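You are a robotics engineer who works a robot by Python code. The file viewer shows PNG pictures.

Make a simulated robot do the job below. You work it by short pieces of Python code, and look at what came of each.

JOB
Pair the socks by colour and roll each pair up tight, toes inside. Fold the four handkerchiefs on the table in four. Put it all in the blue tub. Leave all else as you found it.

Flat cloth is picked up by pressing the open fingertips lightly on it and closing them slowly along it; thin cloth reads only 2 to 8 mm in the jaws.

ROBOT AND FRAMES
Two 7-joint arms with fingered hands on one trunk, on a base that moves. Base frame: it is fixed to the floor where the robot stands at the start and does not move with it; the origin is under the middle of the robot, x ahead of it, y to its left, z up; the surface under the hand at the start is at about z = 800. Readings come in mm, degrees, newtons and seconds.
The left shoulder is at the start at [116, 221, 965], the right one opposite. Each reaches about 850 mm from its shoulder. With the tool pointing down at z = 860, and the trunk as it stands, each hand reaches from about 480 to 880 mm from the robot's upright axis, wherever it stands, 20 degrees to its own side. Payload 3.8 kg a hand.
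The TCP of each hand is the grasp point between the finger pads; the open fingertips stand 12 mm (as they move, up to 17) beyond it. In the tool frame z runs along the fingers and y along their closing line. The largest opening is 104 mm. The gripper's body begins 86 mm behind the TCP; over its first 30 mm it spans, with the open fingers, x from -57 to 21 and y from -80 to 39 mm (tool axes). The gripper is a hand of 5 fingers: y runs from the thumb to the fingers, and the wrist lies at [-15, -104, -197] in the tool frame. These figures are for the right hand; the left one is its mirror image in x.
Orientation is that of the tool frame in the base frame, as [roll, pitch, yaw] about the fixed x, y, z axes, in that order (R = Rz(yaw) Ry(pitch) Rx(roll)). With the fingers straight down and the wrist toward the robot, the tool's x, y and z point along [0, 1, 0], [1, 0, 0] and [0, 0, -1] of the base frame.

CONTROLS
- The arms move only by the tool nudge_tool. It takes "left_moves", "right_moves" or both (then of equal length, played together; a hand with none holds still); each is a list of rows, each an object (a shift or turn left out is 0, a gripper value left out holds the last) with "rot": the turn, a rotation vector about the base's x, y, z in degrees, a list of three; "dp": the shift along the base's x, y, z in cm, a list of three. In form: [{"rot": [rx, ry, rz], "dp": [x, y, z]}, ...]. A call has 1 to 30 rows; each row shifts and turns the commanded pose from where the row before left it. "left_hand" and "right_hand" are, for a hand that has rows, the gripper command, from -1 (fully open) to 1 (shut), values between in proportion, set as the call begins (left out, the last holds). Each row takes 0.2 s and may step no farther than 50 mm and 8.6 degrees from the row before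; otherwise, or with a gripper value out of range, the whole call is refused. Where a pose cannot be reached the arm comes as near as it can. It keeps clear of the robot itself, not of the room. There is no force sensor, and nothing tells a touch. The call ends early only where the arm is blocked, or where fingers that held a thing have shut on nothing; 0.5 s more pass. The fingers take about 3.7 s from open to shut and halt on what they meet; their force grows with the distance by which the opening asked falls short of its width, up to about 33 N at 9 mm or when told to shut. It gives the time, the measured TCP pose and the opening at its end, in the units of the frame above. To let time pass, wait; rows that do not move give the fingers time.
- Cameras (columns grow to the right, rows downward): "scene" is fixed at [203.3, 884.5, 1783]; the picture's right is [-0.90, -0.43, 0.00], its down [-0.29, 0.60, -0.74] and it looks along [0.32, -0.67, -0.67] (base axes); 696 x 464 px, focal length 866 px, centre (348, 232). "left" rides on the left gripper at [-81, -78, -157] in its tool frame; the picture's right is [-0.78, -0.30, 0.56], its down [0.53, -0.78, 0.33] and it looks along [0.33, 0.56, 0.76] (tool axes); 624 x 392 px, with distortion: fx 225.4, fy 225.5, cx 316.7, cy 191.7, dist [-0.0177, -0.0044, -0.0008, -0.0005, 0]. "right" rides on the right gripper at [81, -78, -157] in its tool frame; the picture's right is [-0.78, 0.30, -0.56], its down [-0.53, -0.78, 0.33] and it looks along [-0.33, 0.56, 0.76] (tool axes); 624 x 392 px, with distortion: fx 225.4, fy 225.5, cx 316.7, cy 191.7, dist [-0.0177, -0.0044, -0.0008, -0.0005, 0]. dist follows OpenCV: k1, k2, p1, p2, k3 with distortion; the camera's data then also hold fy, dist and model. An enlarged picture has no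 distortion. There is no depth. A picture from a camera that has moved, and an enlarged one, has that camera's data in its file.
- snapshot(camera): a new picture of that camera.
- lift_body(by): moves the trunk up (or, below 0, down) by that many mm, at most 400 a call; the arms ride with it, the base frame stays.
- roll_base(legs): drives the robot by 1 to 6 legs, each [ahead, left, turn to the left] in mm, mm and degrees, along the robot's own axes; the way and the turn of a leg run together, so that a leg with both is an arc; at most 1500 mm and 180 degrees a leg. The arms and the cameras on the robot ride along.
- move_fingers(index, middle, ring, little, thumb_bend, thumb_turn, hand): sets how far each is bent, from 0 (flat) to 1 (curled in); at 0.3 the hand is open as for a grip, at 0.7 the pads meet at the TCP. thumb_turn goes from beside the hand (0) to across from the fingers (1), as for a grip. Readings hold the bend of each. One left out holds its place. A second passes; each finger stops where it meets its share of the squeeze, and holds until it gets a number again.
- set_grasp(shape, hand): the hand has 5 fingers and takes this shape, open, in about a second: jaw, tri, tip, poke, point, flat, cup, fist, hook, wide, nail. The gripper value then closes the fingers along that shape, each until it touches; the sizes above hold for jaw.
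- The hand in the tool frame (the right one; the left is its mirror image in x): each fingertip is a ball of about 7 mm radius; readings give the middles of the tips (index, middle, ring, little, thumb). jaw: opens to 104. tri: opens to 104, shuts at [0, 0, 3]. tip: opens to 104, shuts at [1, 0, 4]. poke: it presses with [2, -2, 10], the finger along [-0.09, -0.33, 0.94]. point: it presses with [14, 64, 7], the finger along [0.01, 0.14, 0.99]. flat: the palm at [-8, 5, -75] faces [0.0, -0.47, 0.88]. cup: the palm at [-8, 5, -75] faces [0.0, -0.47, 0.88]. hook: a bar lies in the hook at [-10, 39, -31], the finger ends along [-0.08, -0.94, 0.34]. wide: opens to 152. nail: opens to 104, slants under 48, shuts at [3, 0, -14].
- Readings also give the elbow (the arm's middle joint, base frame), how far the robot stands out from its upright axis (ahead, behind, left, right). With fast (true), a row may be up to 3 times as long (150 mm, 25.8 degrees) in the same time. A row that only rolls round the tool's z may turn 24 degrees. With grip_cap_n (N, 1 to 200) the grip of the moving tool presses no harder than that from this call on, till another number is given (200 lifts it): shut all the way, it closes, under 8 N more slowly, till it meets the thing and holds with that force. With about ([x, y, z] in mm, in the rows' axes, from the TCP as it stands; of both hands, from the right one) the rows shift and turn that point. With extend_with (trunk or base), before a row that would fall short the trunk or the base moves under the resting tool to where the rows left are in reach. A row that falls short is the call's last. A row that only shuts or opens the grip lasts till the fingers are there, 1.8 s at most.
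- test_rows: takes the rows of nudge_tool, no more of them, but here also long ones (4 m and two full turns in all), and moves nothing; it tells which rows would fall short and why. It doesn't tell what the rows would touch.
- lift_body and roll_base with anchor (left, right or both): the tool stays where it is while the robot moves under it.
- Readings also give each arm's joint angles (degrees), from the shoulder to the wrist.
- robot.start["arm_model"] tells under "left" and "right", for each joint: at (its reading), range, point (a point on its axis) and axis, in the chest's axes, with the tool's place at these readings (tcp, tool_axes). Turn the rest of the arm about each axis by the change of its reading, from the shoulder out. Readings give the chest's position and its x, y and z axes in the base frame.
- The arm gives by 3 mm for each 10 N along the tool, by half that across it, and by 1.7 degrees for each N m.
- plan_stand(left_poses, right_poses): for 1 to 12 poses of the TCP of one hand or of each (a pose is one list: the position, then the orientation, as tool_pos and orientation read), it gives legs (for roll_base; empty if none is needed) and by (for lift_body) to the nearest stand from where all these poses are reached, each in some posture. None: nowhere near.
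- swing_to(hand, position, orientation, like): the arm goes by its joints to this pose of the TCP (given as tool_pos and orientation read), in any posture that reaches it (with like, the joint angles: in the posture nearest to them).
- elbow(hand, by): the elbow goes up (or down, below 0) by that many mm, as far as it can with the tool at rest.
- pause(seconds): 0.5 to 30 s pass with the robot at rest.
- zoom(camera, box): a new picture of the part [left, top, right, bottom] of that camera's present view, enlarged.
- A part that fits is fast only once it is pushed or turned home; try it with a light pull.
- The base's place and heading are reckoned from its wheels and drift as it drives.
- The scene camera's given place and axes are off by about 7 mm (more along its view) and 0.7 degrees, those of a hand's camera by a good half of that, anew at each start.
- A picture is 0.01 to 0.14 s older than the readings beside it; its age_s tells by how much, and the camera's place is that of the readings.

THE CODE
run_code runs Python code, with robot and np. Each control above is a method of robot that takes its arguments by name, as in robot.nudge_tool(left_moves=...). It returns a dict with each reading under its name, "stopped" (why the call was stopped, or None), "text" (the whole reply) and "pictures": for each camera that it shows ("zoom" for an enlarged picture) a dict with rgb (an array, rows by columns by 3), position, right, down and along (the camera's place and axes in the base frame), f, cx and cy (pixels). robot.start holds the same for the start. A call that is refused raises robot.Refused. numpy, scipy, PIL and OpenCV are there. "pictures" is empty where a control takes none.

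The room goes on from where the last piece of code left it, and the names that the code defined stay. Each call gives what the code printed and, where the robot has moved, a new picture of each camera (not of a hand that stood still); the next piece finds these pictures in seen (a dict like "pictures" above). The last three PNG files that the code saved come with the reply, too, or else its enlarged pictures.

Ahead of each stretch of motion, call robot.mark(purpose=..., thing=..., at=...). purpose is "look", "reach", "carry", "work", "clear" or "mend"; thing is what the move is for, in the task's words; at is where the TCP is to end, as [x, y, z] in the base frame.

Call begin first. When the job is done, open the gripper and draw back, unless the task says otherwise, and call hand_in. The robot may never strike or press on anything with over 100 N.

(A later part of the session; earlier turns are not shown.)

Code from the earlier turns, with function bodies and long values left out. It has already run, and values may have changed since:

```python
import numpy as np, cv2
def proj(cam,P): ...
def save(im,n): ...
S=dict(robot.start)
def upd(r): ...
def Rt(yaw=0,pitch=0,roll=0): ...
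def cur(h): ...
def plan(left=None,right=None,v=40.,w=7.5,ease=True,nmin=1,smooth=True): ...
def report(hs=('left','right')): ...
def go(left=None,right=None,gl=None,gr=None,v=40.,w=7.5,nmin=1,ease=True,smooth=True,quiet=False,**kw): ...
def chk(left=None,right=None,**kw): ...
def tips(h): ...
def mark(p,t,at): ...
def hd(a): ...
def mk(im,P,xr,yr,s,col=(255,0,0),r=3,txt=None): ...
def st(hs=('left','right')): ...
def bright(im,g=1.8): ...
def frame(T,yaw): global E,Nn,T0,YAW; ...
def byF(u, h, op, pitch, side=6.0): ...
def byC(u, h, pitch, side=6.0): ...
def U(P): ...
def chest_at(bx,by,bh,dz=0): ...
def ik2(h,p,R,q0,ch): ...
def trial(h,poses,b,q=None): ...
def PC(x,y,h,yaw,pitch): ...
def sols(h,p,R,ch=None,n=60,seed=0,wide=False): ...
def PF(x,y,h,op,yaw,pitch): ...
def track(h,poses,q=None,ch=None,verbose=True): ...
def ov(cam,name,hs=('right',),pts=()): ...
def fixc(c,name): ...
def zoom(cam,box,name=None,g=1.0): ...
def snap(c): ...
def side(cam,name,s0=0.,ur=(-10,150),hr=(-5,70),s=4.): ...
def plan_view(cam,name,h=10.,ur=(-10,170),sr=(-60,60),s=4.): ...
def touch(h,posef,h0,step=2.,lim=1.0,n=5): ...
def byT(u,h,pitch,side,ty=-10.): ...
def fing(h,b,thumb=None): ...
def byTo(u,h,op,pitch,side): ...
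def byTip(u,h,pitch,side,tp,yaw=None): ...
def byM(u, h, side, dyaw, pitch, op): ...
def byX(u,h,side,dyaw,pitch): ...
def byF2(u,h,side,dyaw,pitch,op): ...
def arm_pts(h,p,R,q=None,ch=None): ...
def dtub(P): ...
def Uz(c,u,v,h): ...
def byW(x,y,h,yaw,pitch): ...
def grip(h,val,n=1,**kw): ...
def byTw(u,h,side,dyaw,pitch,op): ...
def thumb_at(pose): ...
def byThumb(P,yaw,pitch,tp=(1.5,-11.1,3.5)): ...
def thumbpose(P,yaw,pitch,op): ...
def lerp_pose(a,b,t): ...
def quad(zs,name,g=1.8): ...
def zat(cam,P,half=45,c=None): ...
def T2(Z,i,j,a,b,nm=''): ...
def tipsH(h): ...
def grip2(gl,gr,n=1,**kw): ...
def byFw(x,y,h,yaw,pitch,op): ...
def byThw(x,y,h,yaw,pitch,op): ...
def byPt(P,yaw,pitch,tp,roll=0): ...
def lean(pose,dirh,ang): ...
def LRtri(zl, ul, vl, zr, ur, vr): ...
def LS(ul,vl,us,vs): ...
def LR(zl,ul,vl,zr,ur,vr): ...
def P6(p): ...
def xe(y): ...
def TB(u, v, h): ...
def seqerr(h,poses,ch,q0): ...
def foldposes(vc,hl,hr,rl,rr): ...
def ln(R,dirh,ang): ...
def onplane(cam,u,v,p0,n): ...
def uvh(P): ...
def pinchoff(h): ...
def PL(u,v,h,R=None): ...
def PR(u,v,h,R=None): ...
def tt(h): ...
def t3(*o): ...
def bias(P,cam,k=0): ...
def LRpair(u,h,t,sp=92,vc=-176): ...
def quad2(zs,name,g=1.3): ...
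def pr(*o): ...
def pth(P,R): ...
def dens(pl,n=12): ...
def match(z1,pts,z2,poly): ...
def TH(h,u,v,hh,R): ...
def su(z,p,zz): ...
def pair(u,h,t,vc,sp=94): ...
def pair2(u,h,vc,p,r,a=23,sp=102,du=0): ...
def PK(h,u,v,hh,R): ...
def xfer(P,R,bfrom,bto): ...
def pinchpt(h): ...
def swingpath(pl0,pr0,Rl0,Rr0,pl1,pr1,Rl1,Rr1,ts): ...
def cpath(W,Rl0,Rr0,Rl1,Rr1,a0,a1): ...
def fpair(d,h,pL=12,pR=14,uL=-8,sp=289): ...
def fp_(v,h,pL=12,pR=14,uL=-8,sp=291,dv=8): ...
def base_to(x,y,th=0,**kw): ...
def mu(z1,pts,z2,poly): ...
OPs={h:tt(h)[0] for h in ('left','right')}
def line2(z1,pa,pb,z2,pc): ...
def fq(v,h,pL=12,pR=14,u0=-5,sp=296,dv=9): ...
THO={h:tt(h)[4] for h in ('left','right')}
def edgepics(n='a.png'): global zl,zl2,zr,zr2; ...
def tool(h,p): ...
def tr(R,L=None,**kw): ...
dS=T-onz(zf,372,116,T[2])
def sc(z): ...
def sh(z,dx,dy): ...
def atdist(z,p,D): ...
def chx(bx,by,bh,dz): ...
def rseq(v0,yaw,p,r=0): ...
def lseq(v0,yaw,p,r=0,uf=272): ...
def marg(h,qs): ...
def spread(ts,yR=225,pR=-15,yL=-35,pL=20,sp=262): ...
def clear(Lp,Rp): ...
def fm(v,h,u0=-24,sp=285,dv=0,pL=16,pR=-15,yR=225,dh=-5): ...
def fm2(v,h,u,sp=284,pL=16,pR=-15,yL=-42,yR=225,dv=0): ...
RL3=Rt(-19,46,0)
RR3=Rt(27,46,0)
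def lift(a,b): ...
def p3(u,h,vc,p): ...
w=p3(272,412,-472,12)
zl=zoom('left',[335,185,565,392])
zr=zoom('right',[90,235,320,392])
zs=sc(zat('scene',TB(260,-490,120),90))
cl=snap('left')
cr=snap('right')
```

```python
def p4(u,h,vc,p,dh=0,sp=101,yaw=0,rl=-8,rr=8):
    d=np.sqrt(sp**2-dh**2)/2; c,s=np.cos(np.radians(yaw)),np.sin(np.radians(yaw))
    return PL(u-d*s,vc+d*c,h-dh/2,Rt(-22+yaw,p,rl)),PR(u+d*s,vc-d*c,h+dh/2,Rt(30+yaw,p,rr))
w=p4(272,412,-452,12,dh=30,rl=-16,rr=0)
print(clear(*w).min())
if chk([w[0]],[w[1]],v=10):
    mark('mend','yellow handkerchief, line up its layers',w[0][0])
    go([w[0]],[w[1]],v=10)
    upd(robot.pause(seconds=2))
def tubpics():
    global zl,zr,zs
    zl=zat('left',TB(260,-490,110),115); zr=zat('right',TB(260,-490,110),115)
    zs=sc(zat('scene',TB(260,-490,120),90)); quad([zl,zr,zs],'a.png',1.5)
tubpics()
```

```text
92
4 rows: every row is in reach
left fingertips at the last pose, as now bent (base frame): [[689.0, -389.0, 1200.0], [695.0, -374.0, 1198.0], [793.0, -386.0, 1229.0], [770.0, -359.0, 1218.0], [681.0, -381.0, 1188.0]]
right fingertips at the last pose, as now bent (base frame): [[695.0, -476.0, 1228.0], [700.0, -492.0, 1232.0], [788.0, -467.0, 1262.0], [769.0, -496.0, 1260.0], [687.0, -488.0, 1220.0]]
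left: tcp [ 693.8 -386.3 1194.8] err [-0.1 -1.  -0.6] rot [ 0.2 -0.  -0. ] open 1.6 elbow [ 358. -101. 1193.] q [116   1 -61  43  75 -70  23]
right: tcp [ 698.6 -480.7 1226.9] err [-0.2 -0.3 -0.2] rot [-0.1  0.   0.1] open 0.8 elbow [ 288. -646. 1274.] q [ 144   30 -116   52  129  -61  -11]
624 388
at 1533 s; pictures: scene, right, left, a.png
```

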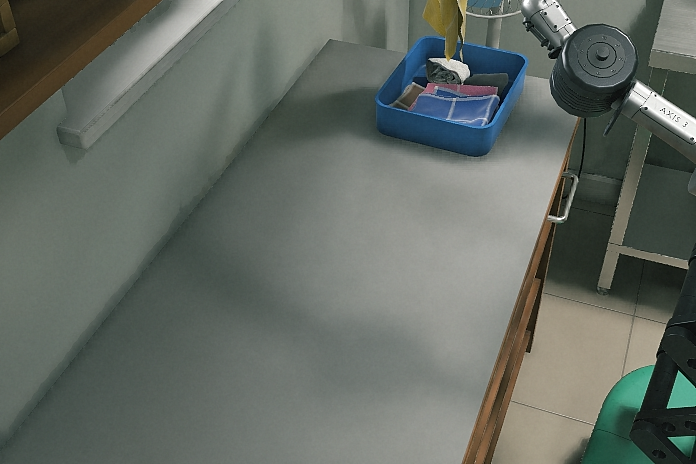

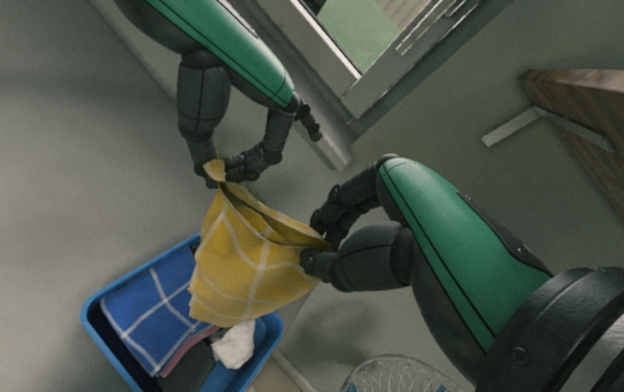

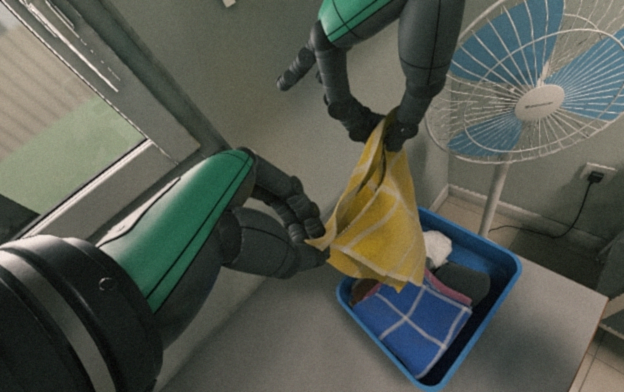

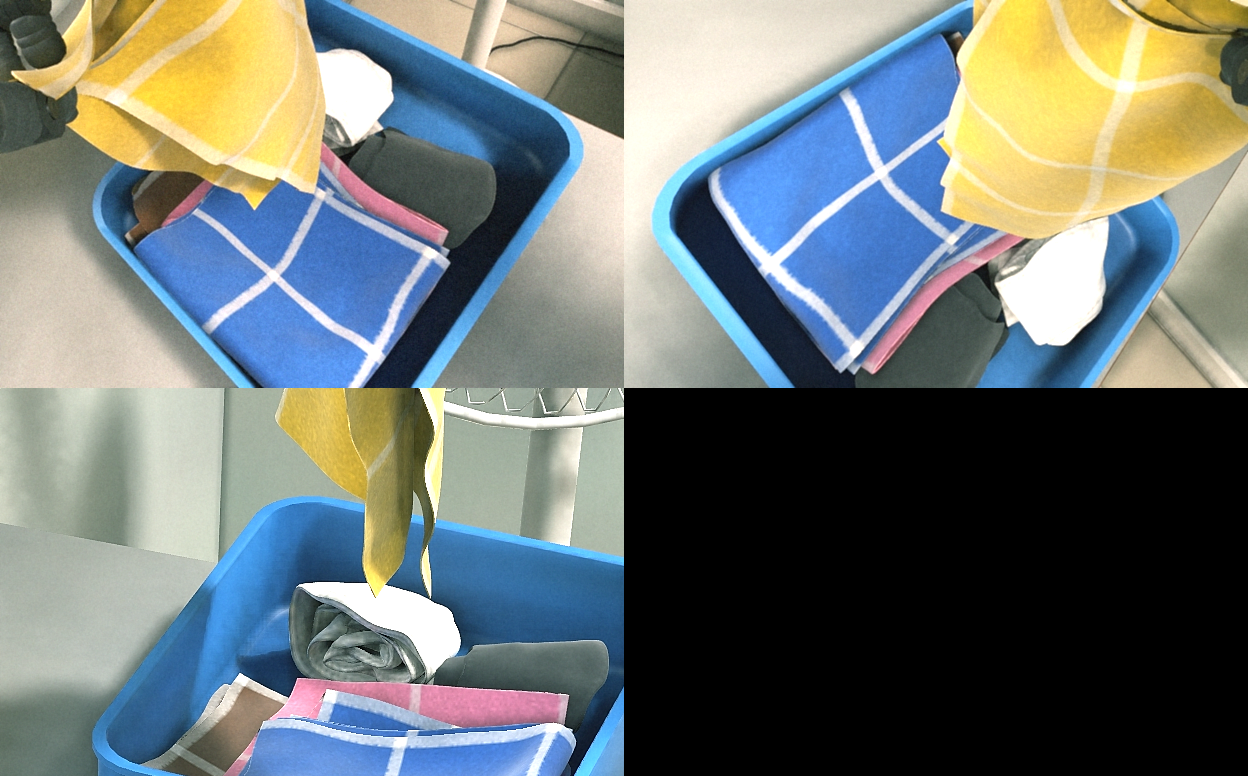

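```python
for hh in (95,115): print(hh,'L',[su(zl,p,797+hh) for p in [(255,208),(315,191)]],'R',[su(zr,p,797+hh) for p in [(315,142),(319,210),(400,235),(455,228),(500,195)]])
print(t3((zl,255,208),(zr,315,142)),t3((zl,315,191),(zr,319,210)))
print(t3((zl,255,208),(zs,376,209)),t3((zl,315,191),(zs,430,208)))
zs2=sc(zat('scene',TB(260,-490,200),110)); save(bright(zs2['rgb'],1.2),'b.png')
cl=zat('left',pinchpt('left'),50); cr=zat('right',pinchpt('left'),35); cl2=zat('left',pinchpt('right'),40); cr2=zat('right',pinchpt('right'),50)
quad([cl,cr,cl2,cr2],'a.png',1.6)
```

```text
95 L [array([ 279., -460.,   95.]), array([ 257., -496.,   95.])] R [array([ 274., -462.,   95.]), array([ 252., -500.,   95.]), array([ 280., -551.,   95.]), array([ 310., -578.,   95.]), array([ 351., -588.,   95.])]
115 L [array([ 274., -457.,  115.]), array([ 252., -492.,  115.])] R [array([ 269., -462.,  115.]), array([ 247., -499.,  115.]), array([ 274., -548.,  115.]), array([ 303., -573.,  115.]), array([ 342., -583.,  115.])]
(array([ 279. , -461.7,   85.3]), np.float64(2.4)) (array([ 258.9, -501.4,   73.1]), np.float64(2.3))
(array([ 253.3, -453.9,  143.4]), np.float64(12.9)) (array([ 236.5, -490.4,  126.4]), np.float64(13.5))
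624 388
at 1533 s; pictures: b.png, a.png
```

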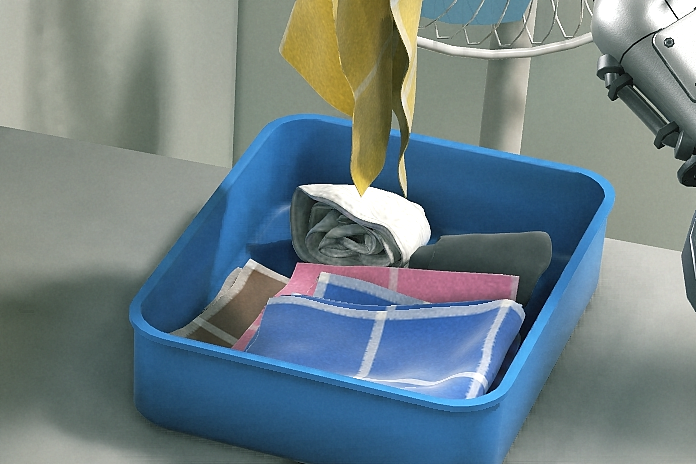

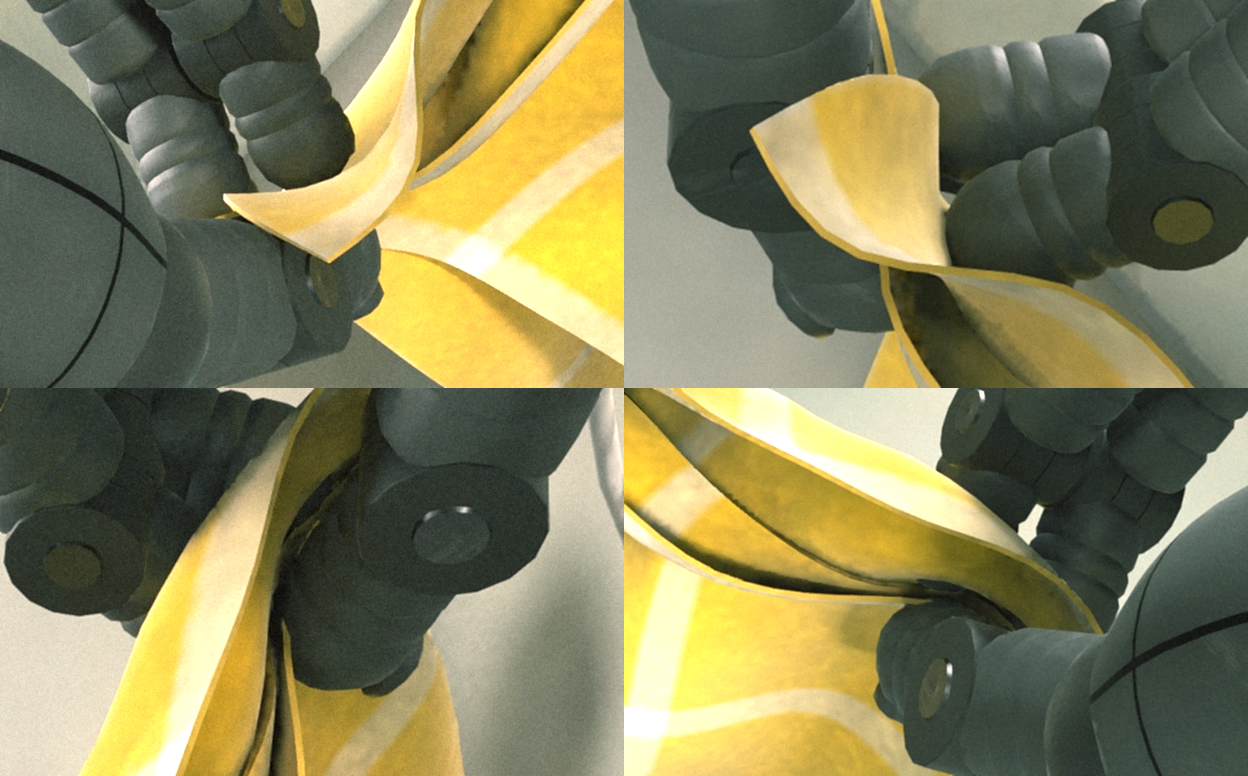

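```python
W=[p4(u,h,v_,12,dh=d,rl=-4,rr=6) for u,h,v_,d in [(296,402,-442,14),(314,374,-440,12),(318,357,-440,12),(304,344,-442,12),(256,322,-448,10),(205,278,-456,8),(166,232,-462,5)]]
L=[w[0] for w in W]; R=[w[1] for w in W]
print([clear(l,r).min() for l,r in zip(L,R)])
if chk(L,R,v=20):
    mark('work','yellow handkerchief, second fold in the tub',L[-1][0])
    go(L,R,v=20)
zl=zat('left',TB(260,-480,70),120); zr=zat('right',TB(260,-480,70),120); zs=sc(zat('scene',TB(250,-480,90),85))
quad([zl,zr],'a.png',1.5); save(bright(zs['rgb'],1.2),'b.png')
```

```text
[np.int64(77), np.int64(77), np.int64(77), np.int64(77), np.int64(77), np.int64(77), np.int64(77)]
16 rows: every row is in reach
left fingertips at the last pose, as now bent (base frame): [[584.0, -405.0, 1032.0], [589.0, -390.0, 1033.0], [685.0, -404.0, 1070.0], [672.0, -375.0, 1075.0], [576.0, -395.0, 1021.0]]
right fingertips at the last pose, as now bent (base frame): [[591.0, -496.0, 1036.0], [596.0, -512.0, 1039.0], [691.0, -486.0, 1075.0], [670.0, -517.0, 1065.0], [583.0, -507.0, 1028.0]]
left: tcp [ 588.5 -401.  1028. ] err [-0.1 -0.4 -0.4] rot [0.2 0.  0. ] open 1.6 elbow [ 358.  -13. 1159.] q [112  19 -87  94  62 -65  62]
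right: tcp [ 594.3 -501.5 1034.2] err [ 0.2 -1.1 -0.1] rot [ 0.2  0.1 -0.1] open 0.8 elbow [ 208. -776. 1190.] q [ 143   64 -123  105  108  -41    8]
624 388
at 1537 s; pictures: scene, right, left, a.png, b.png
```

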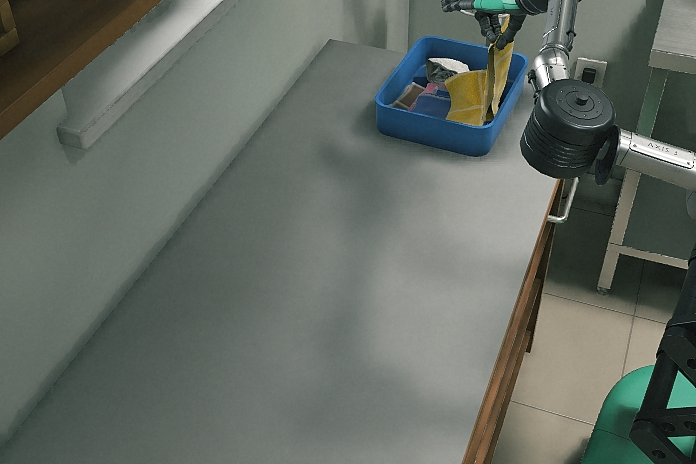

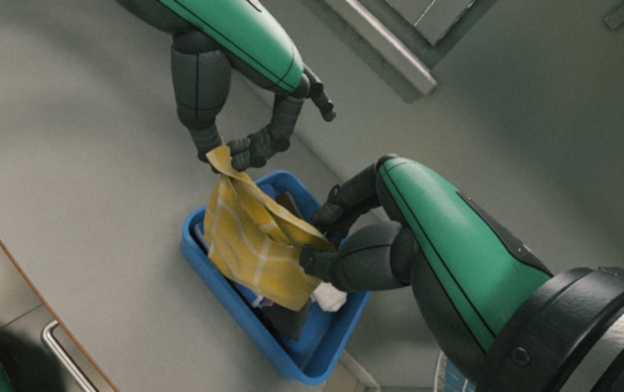

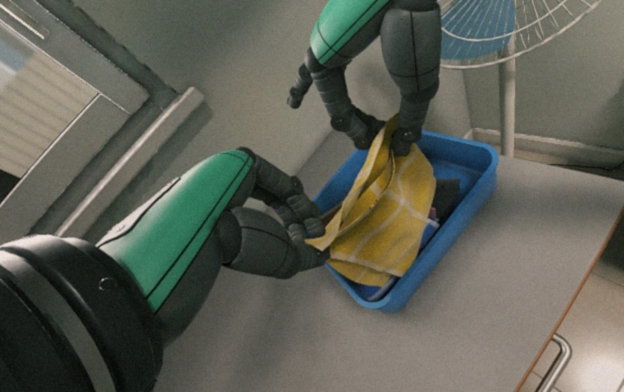

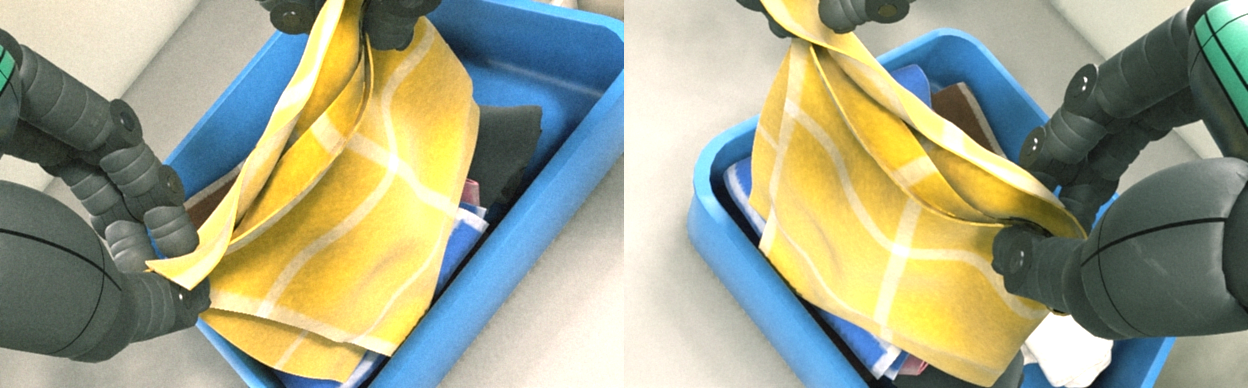

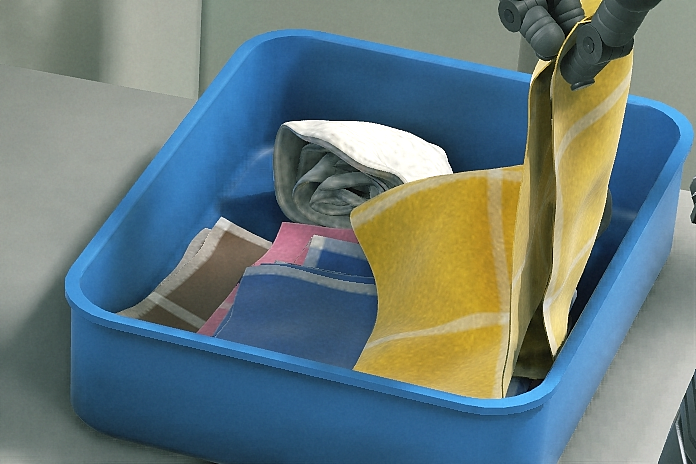

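```python
W=[p4(u,h,v_,12,dh=d,rl=-7,rr=8) for u,h,v_,d in [(190,290,-462,0),(225,360,-460,-4),(235,410,-455,-6)]]
L=[w[0] for w in W]; R=[w[1] for w in W]
if chk(L,R,v=28):
    mark('mend','yellow handkerchief, back to the table',TB(280,-110,400))
    go(L,R,v=28)
zs=sc(zat('scene',TB(250,-480,90),85)); save(bright(zs['rgb'],1.2),'b.png')
```

```text
9 rows: every row is in reach
left fingertips at the last pose, as now bent (base frame): [[652.0, -393.0, 1216.0], [658.0, -378.0, 1216.0], [754.0, -391.0, 1251.0], [741.0, -362.0, 1256.0], [644.0, -383.0, 1204.0]]
right fingertips at the last pose, as now bent (base frame): [[659.0, -484.0, 1209.0], [664.0, -501.0, 1211.0], [760.0, -475.0, 1246.0], [740.0, -504.0, 1238.0], [651.0, -495.0, 1200.0]]
left: tcp [ 657.  -389.1 1211.7] err [ 0.  -0.4 -0.1] rot [-0.2 -0.   0.2] open 1.6 elbow [ 345.  -82. 1227.] q [125   6 -75  54  81 -71  32]
right: tcp [ 662.  -489.7 1206.3] err [-0.4 -1.3 -0.4] rot [-0.2  0.   0. ] open 0.8 elbow [ 270. -694. 1252.] q [ 142   41 -111   65  128  -62   -6]
at 1540 s; pictures: scene, right, left, b.png
```

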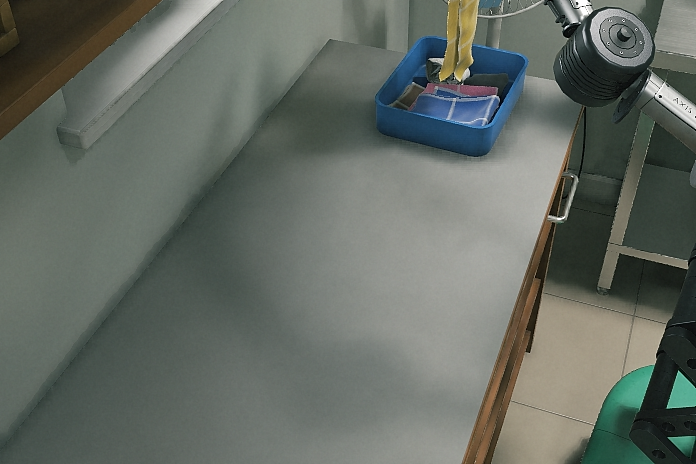

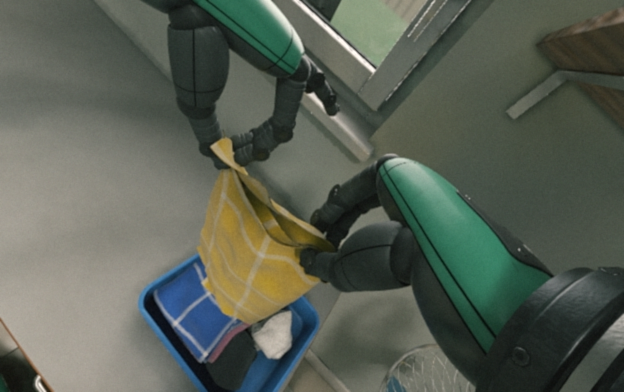

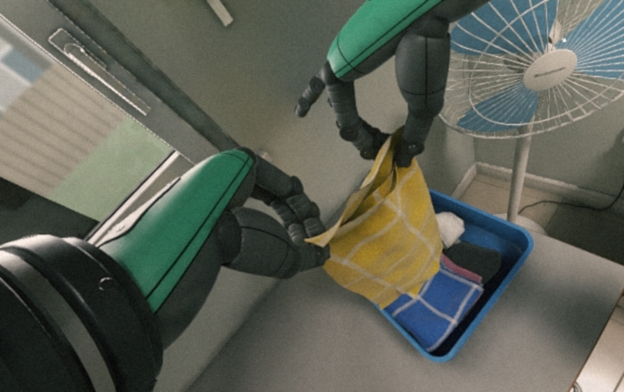

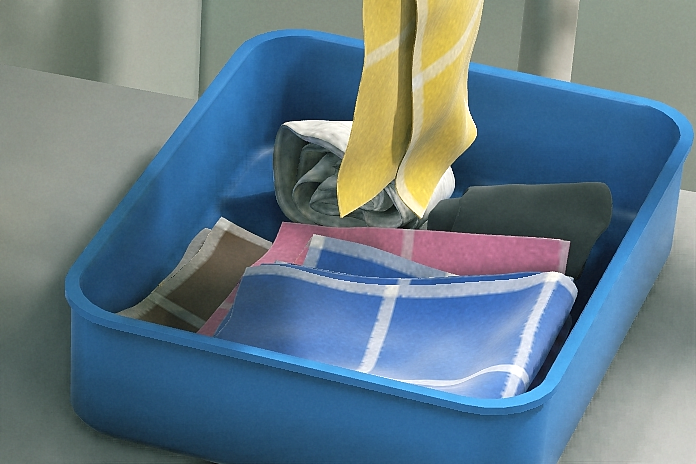

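```python
base_to(-62,-105,2)
r=upd(robot.elbow(hand='right',by=-130)); print(r['stopped']); report()
print(uvh(pinchpt('left')),uvh(pinchpt('right')))
vc=-95
def p5(u,h,p,r,a,dh=0): return PL(u,vc+50.5,h-dh/2,Rt(4-a,p,-r)),PR(u,vc-50.5,h+dh/2,Rt(4+a,p,r))
W=[p5(270,360,14,8,26),p5(305,322,16,8,26),p5(295,298,18,7,26),p5(235,262,22,6,26),p5(165,200,28,4,25),p5(95,125,35,2,24),p5(35,60,41,0,23),p5(-8,18,45,0,23)]
L=[w[0] for w in W]; R=[w[1] for w in W]
ok=chk(L,R,v=26)
pl=plan(L,R,v=26); es,qs=seqerr('right',[(p,r.as_matrix()) for p,r in zip(*pl['right'])],None,np.array(S['right_joint angles'])); print(np.round(qs[::3]).astype(int))
```

```text
base [-59.6, -100.1, 1.8] None
None
left: tcp [ 582.6 -173.2 1211.3] err [ 0.8 -1.7 -0.3] rot [0. 0. 0.] open 1.6 elbow [ 263.  127. 1228.] q [125   6 -76  54  81 -71  32]
right: tcp [ 590.3 -272.5 1206. ] err [ 0.2 -1.9 -1. ] rot [0.1 0.4 0.1] open 0.8 elbow [ 282. -433. 1126.] q [100  27 -28  65  66 -95  -2]
[ 176.3 -185.1  412.5] [ 178.5 -285.6  406.3]
27 rows: every row is in reach
left fingertips at the last pose, as now bent (base frame): [[381.0, -50.0, 822.0], [385.0, -34.0, 824.0], [446.0, -32.0, 906.0], [431.0, -5.0, 900.0], [380.0, -42.0, 807.0]]
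right fingertips at the last pose, as now bent (base frame): [[388.0, -143.0, 821.0], [391.0, -160.0, 822.0], [453.0, -154.0, 907.0], [440.0, -180.0, 885.0], [385.0, -152.0, 808.0]]
[[108  35 -47  65  82 -86   1]
 [116  29 -65  61  89 -74   6]
 [116  18 -69  48  88 -67   5]
 [113   7 -67  27  89 -60  -8]
 [102  28 -71  69  77 -52  14]
 [ 94  42 -71  96  61 -47  33]
 [ 82  51 -70 115  38 -44  50]
 [ 66  56 -68 127  11 -44  65]
 [ 48  59 -68 133 -19 -45  79]
 [ 34  60 -69 134 -46 -45  92]]
at 1545 s; pictures: scene, right, left
```

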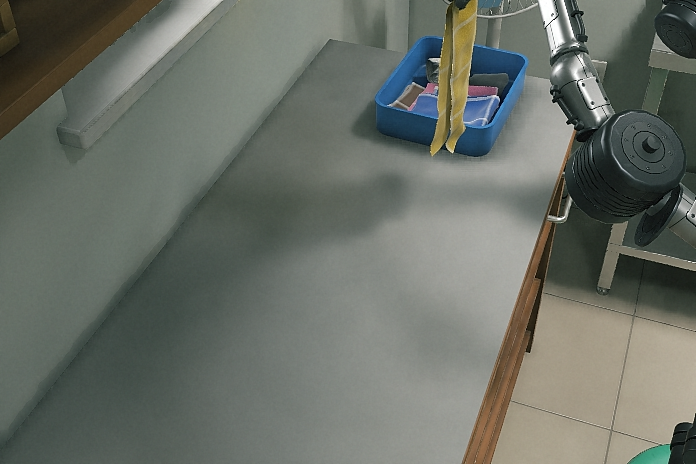

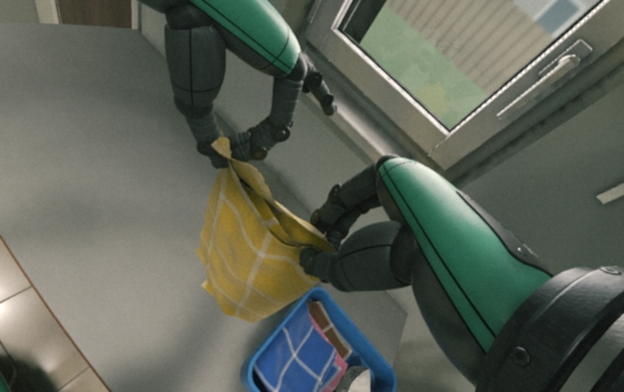

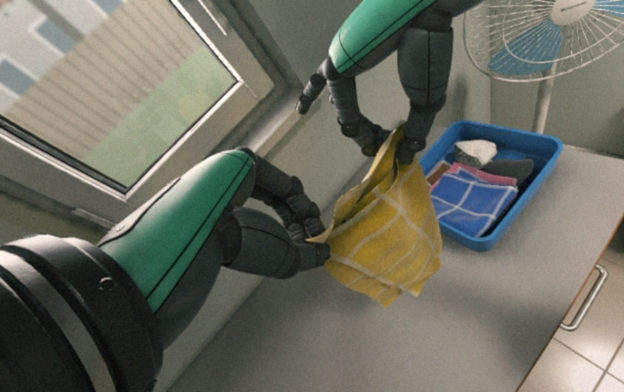

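```python
mark('mend','yellow handkerchief, lay it flat again',L[-1][0])
go(L,R,v=26)
zs=sc(zat('scene',TB(130,-100,10),140)); save(bright(zs['rgb'],1.1),'a.png')
zl=zat('left',TB(0,-100,0),120); zr=zat('right',TB(0,-90,0),120); quad([zl,zr],'b.png',1.3)
```

```text
left: tcp [386.3 -46.  821. ] err [-0.1 -1.2 -0. ] rot [0.2 0.3 0.2] open 1.6 elbow [119. 349. 964.] q [ 54  56 -92 134 -43 -61  96]
right: tcp [ 391.4 -148.2  819.9] err [-0.2 -1.  -0.8] rot [ 0.1 -0.   0.3] open 0.6 elbow [ -37. -477.  857.] q [ -7  34 -26 134 -22 -24  42]
624 388
at 1551 s; pictures: scene, right, left, a.png, b.png
```

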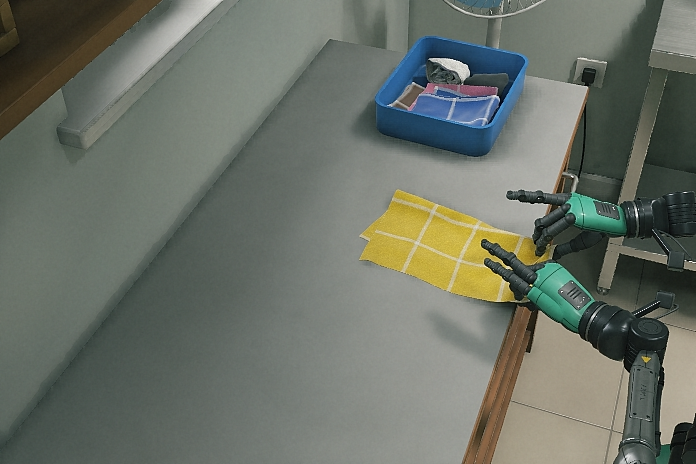

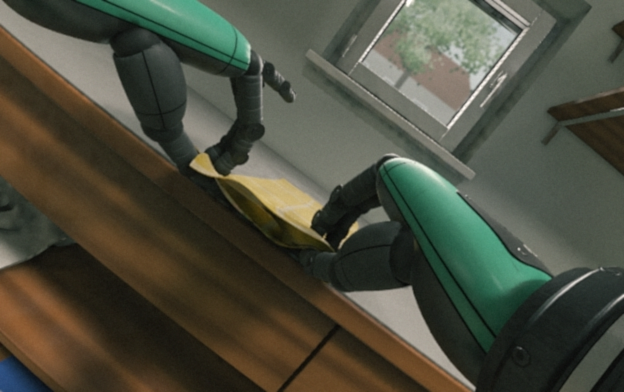

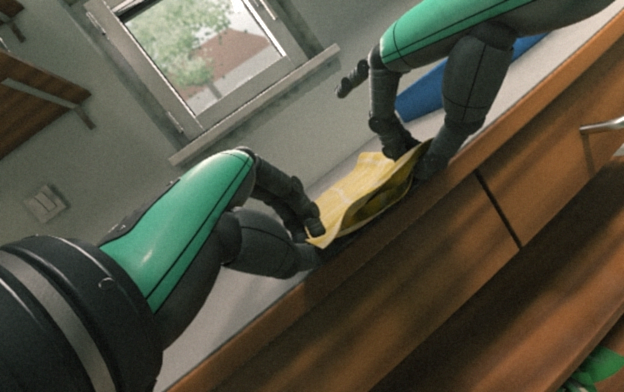

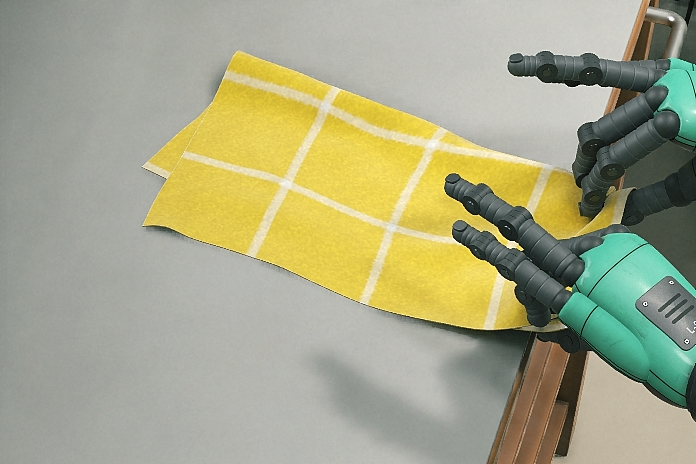

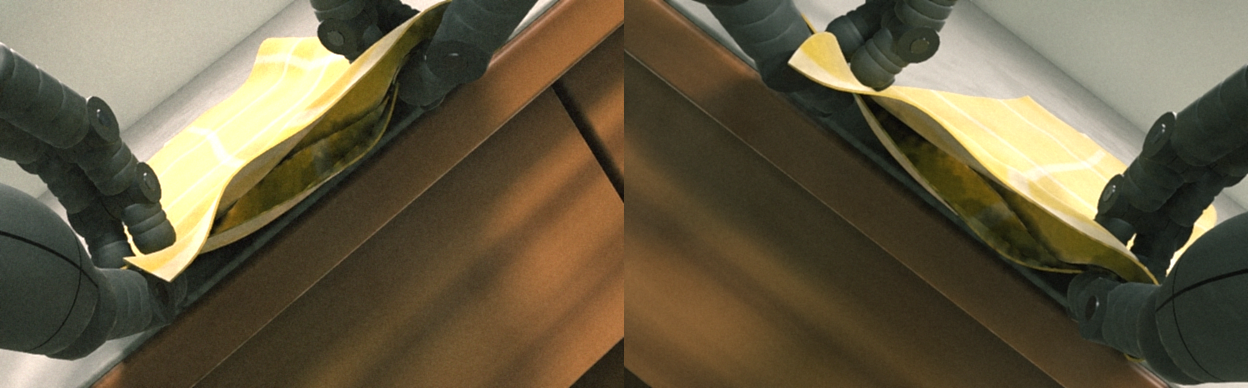

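```python
w=p5(-19,15,46,0,23)
go([w[0]],[w[1]],v=10)
for h in ('right','left'): upd(robot.move_fingers(hand=h,index=.3,middle=.3,ring=.3,little=.3))
upd(robot.pause(seconds=.8))
zlA=zat('left',TB(-20,-70,0),110); zrA=zat('right',TB(-20,-70,0),110)
L=[TH('left',-42,-42,-8,RL3),TH('left',-68,-40,-16,RL3)]
R=[TH('right',-42,-152,-8,RR3),TH('right',-72,-155,-12,RR3)]
if chk(L,R,v=16):
    go(L,R,v=16)
for h in ('left','right'): upd(robot.move_fingers(hand=h,thumb_bend=.62,thumb_turn=1.0))
for h in ('left','right'): print(h,np.round(tt(h),1).tolist(),S[h+'_bend'])
zs=sc(zat('scene',TB(130,-100,10),140)); save(bright(zs['rgb'],1.1),'a.png')
zl=zat('left',TB(-20,-70,-10),110); zr=zat('right',TB(-20,-70,-10),110); quad([zlA,zrA,zl,zr],'b.png',1.3)
```

```text
left: tcp [375.8 -47.6 817.7] err [ 0.5 -2.  -0.4] rot [0.2 0.2 0.2] open 1.6 elbow [114. 349. 959.] q [ 52  56 -92 134 -47 -62  97]
right: tcp [ 381.1 -149.9  817.2] err [ 0.5 -1.8 -0.5] rot [0.1 0.  0.3] open 0.6 elbow [ -55. -472.  858.] q [-11  33 -25 134 -25 -21  43]
5 rows: every row is in reach
left fingertips at the last pose, as now bent (base frame): [[366.0, -68.0, 830.0], [370.0, -52.0, 825.0], [378.0, -36.0, 839.0], [369.0, -16.0, 855.0], [327.0, -49.0, 789.0]]
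right fingertips at the last pose, as now bent (base frame): [[369.0, -132.0, 840.0], [378.0, -147.0, 840.0], [382.0, -162.0, 842.0], [376.0, -183.0, 854.0], [331.0, -157.0, 794.0]]
left: tcp [330.  -49.7 795.8] err [ 0.5 -1.  -0.2] rot [0.2 0.2 0.1] open 49.9 elbow [ 98. 349. 948.] q [ 47  56 -97 136 -57 -67  99]
right: tcp [ 334.2 -156.7  800.4] err [ 0.9 -1.1 -0.2] rot [0.1 0.  0.3] open 49.4 elbow [-119. -457.  877.] q [-26  29 -20 137 -33 -13  42]
left [[-5.7, 58.7, 2.7], [11.3, 59.0, 4.2], [27.2, 59.2, 0.2], [43.5, 55.4, -19.3], [0.2, -18.0, 2.7]] [0.3, 0.3, 0.3, 0.31, 0.62, 1.0]
right [[6.0, 58.4, 3.2], [-11.5, 59.0, 4.3], [-26.7, 59.5, -0.4], [-42.6, 57.0, -18.7], [-0.3, -17.8, 2.8]] [0.31, 0.3, 0.3, 0.3, 0.62, 1.0]
624 388
at 1559 s; pictures: scene, right, left, a.png, b.png
```

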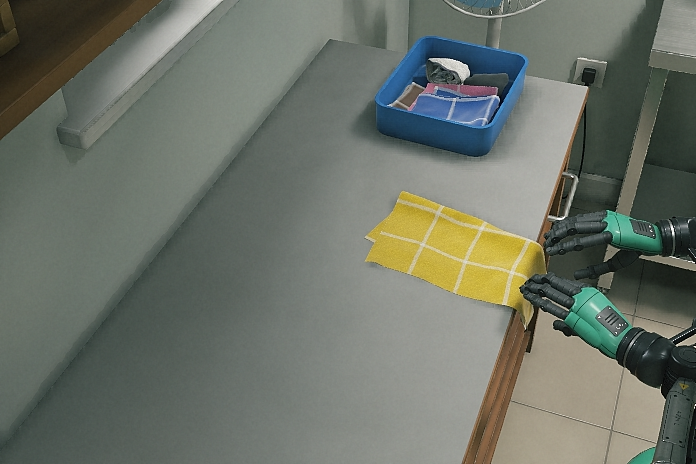

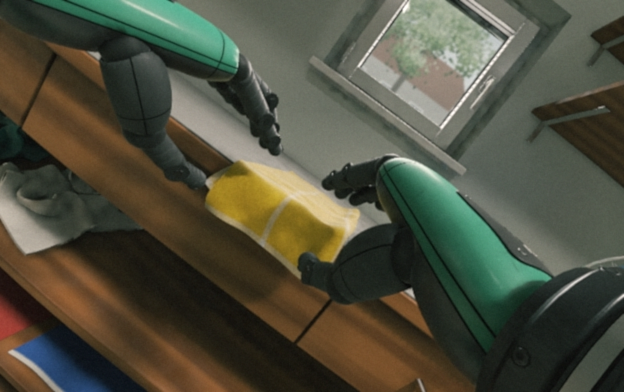

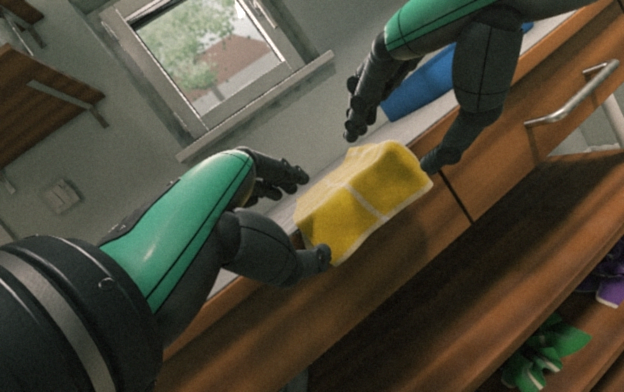

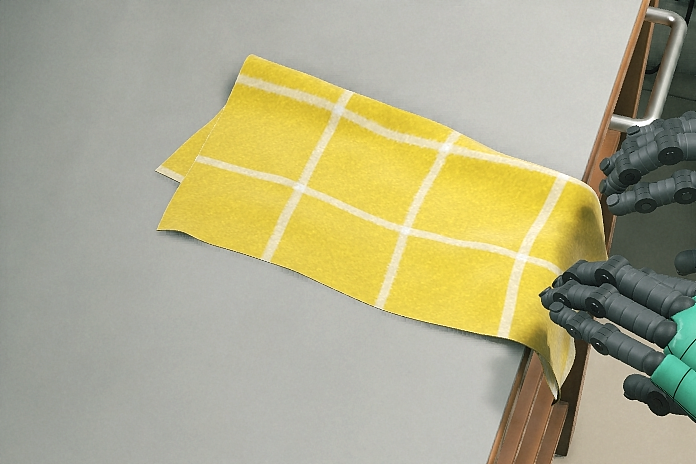

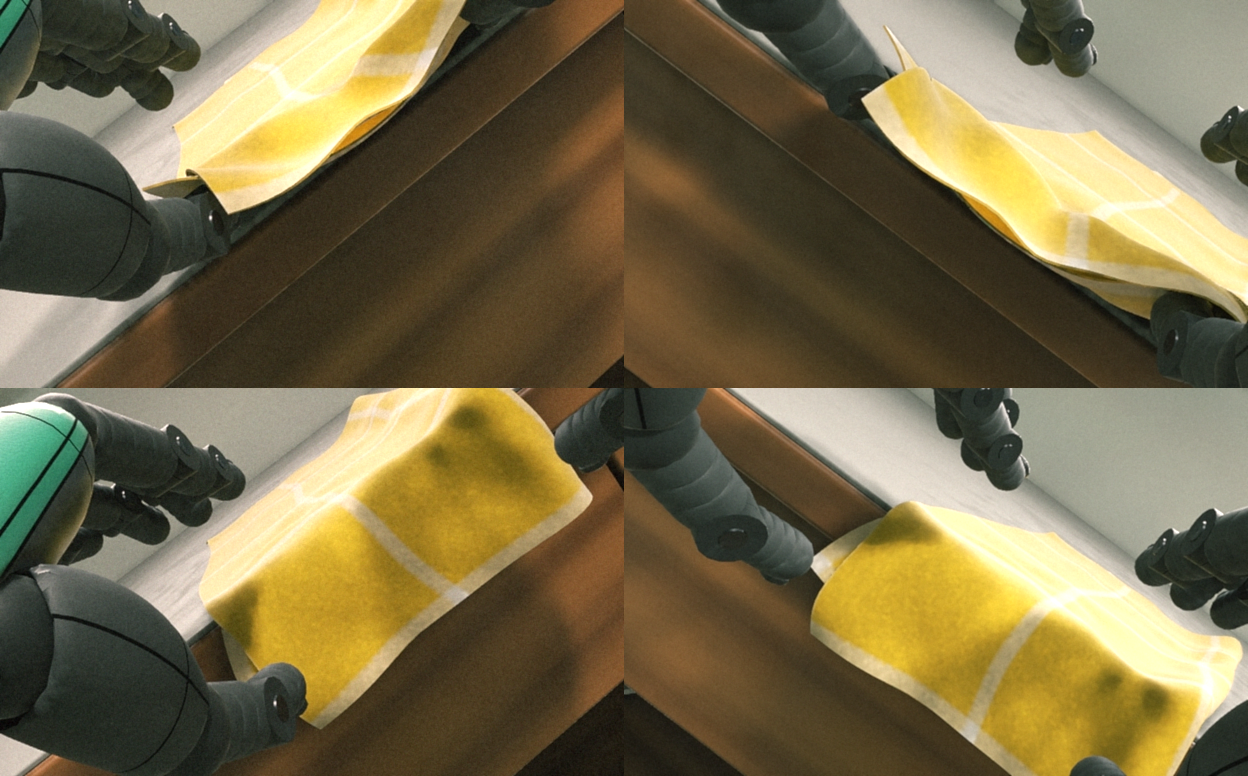

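```python
zl1=zat('left',TB(-25,-45,-30),55); zr1=zat('right',TB(-25,-45,-25),45); zs1=sc(zat('scene',TB(-25,-45,-20)-dS,35))
quad([zl1,zr1,zs1],'a.png',1.5)
print('D',t3((zl,320,340),(zr,187,240)),'stripe',t3((zl,464,208),(zr,348,352)),'knee',t3((zl,208,222),(zr,285,115)))
print('thumb by R cam',t3((zl,*proj(zl,tips('left')[4])),(zr,165,167)),uvh(tips('left')[4]))
print('rim L',[su(zl,p,794) for p in [(190,255),(215,236)]],'rim R',[su(zr,p,794) for p in [(100,5),(268,118)]])
```

```text
624 388
D (array([-25. , -39.8, -53.8]), np.float64(0.5)) stripe (array([ -13.3, -114.5,  -54.2]), np.float64(0.5)) knee (array([  3. , -31.9,   1.7]), np.float64(0.2))
thumb by R cam (array([-70.4, -41.6, -15.9]), np.float64(0.7)) [-68.2 -41.3 -16. ]
rim L [array([ -4., -19.,  -3.]), array([ -5., -31.,  -3.])] rim R [array([-21.,  43.,  -3.]), array([  0., -28.,  -3.])]
at 1559 s; pictures: a.png
```

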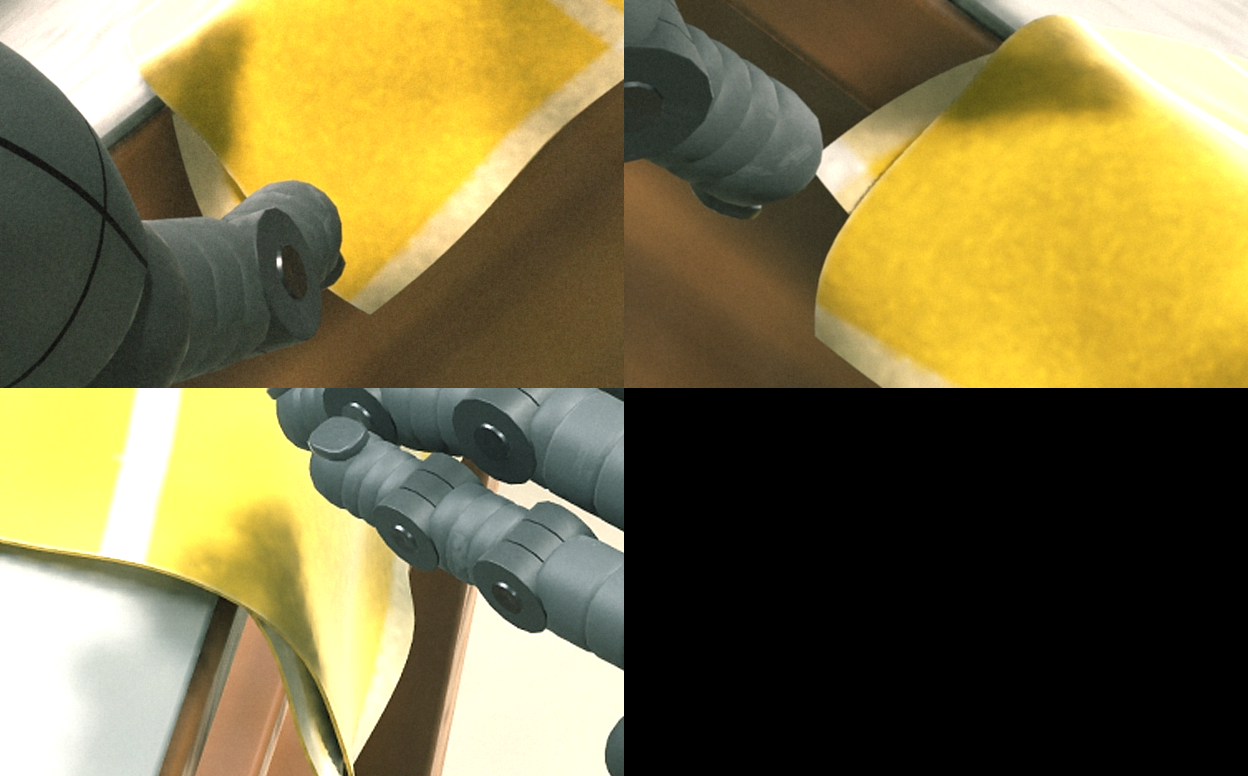

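```python
RD=Rt(-8,54,0); RD2=Rt(-8,46,0)
mark('mend','yellow handkerchief, top corner',TH('left',-45,-60,0,RD2)[0])
upd(robot.move_fingers(hand='left',index=.05,middle=.05,ring=.05,little=.05))
upd(robot.pause(seconds=.5))
print(np.round(tt('left'),1))
L=[TH('left',-62,-54,-52,Rt(-12,52,0)),TH('left',-45,-60,-69,RD),TH('left',-15,-60,-69,RD)]
if chk(L,None,v=16):
    go(L,None,v=16)
print([uvh(p).tolist() for p in tips('left')])
zl1=zat('left',TB(-25,-55,-50),70); zr1=zat('right',TB(-25,-55,-50),50)
quad([zl1,zr1],'a.png',1.6)
```

```text
[[ -8.1  79.4  -8.1]
 [ 11.3  93.8  -9.6]
 [ 30.7  91.7 -18.4]
 [ 48.7  64.1 -24.2]
 [  0.4 -18.6   2.9]]
7 rows: every row is in reach
left fingertips at the last pose, as now bent (base frame): [[421.0, -78.0, 813.0], [432.0, -59.0, 825.0], [426.0, -38.0, 829.0], [407.0, -18.0, 810.0], [374.0, -62.0, 727.0]]
left: tcp [382.4 -64.2 744.2] err [ 0.2 -1.4 -0. ] rot [-0.1  0.2 -0.1] open 113.5 elbow [119. 286. 893.] q [ 43  39 -95 113 -65 -77 107]
[[29.4, -82.1, 31.1], [42.4, -63.0, 35.5], [37.6, -41.9, 32.0], [20.9, -19.9, 13.1], [-23.3, -63.2, -84.8]]
624 388
at 1563 s; pictures: scene, left, a.png
```

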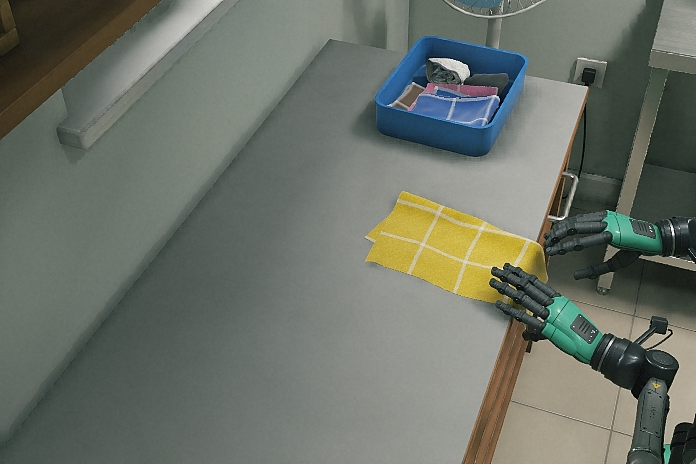

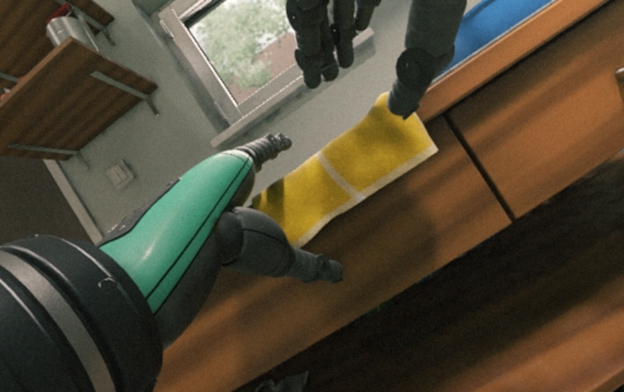

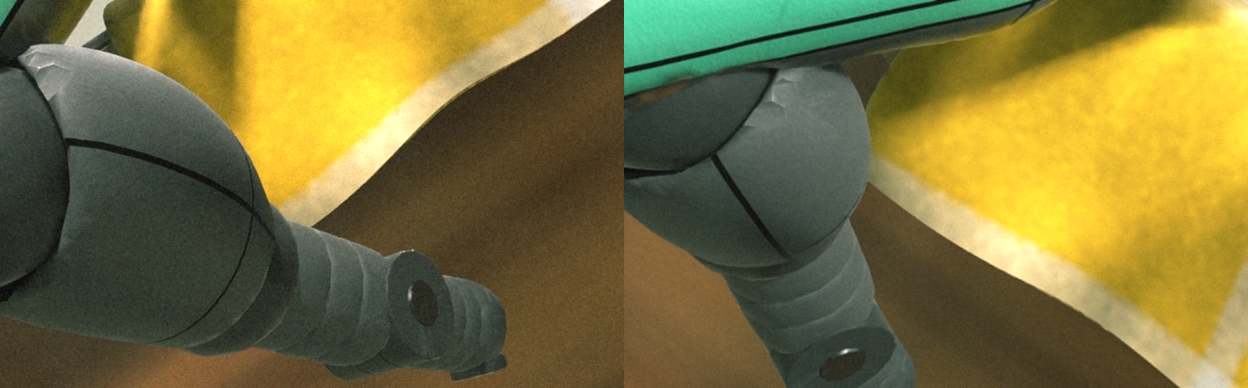

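```python
import inspect
report()
print(np.round(tt('left')), np.round(tt('right')))
print([uvh(p) for p in tips('left')]); print([uvh(p) for p in tips('right')])
print(THO, OPs, RD, RR3)
save(snap('scene')['rgb'],'a.png')
save(zat('scene',TB(60,-110,0),half=130)['rgb'],'b.png')
save(snap('left')['rgb'],'c.png')
```

```text
left: tcp [382.4 -64.2 744.2] err [ 0.2 -1.4 -0. ] rot [-0.1  0.2 -0.1] open 113.5 elbow [119. 286. 893.] q [ 43  39 -95 113 -65 -77 107]
right: tcp [ 333.9 -156.8  799.9] err [ 0.6 -1.2 -0.7] rot [0.2 0.1 0.3] open 61.7 elbow [-119. -457.  877.] q [-26  29 -20 137 -33 -13  42]
[[-10.  91. -17.]
 [ 11. 100. -13.]
 [ 31.  92. -18.]
 [ 49.  64. -24.]
 [ -3. -35.   6.]] [[  6.  58.   3.]
 [-12.  59.   4.]
 [-27.  59.  -0.]
 [-43.  57. -19.]
 [ -0. -18.   3.]]
[array([ 29.4, -82.1,  31.1]), array([ 42.4, -63. ,  35.5]), array([ 37.6, -41.9,  32. ]), array([ 20.9, -19.9,  13.1]), array([-23.3, -63.2, -84.8])]
[array([ -25.3, -130.1,   42.7]), array([ -17.3, -145.7,   42.3]), array([ -14.1, -160.8,   45.9]), array([ -21.5, -181.3,   56.7]), array([ -71.8, -156.6,  -11.9])]
{'left': array([  0.6, -17.7,   3.2]), 'right': array([ -0.1, -18.1,   3.7])} {'left': array([-2.6, -2. ,  2.2]), 'right': array([2.4, 0.2, 2.7])} [[ 0.1391731   0.58206497  0.8011437 ]
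 [ 0.99026807 -0.0818039  -0.1125934 ]
 [ 0.          0.80901699 -0.58778525]] [[-0.4539905   0.61894514  0.64093646]
 [ 0.89100652  0.3153683   0.32657344]
 [ 0.          0.7193398  -0.69465837]]
at 1563 s; pictures: a.png, b.png, c.png
```

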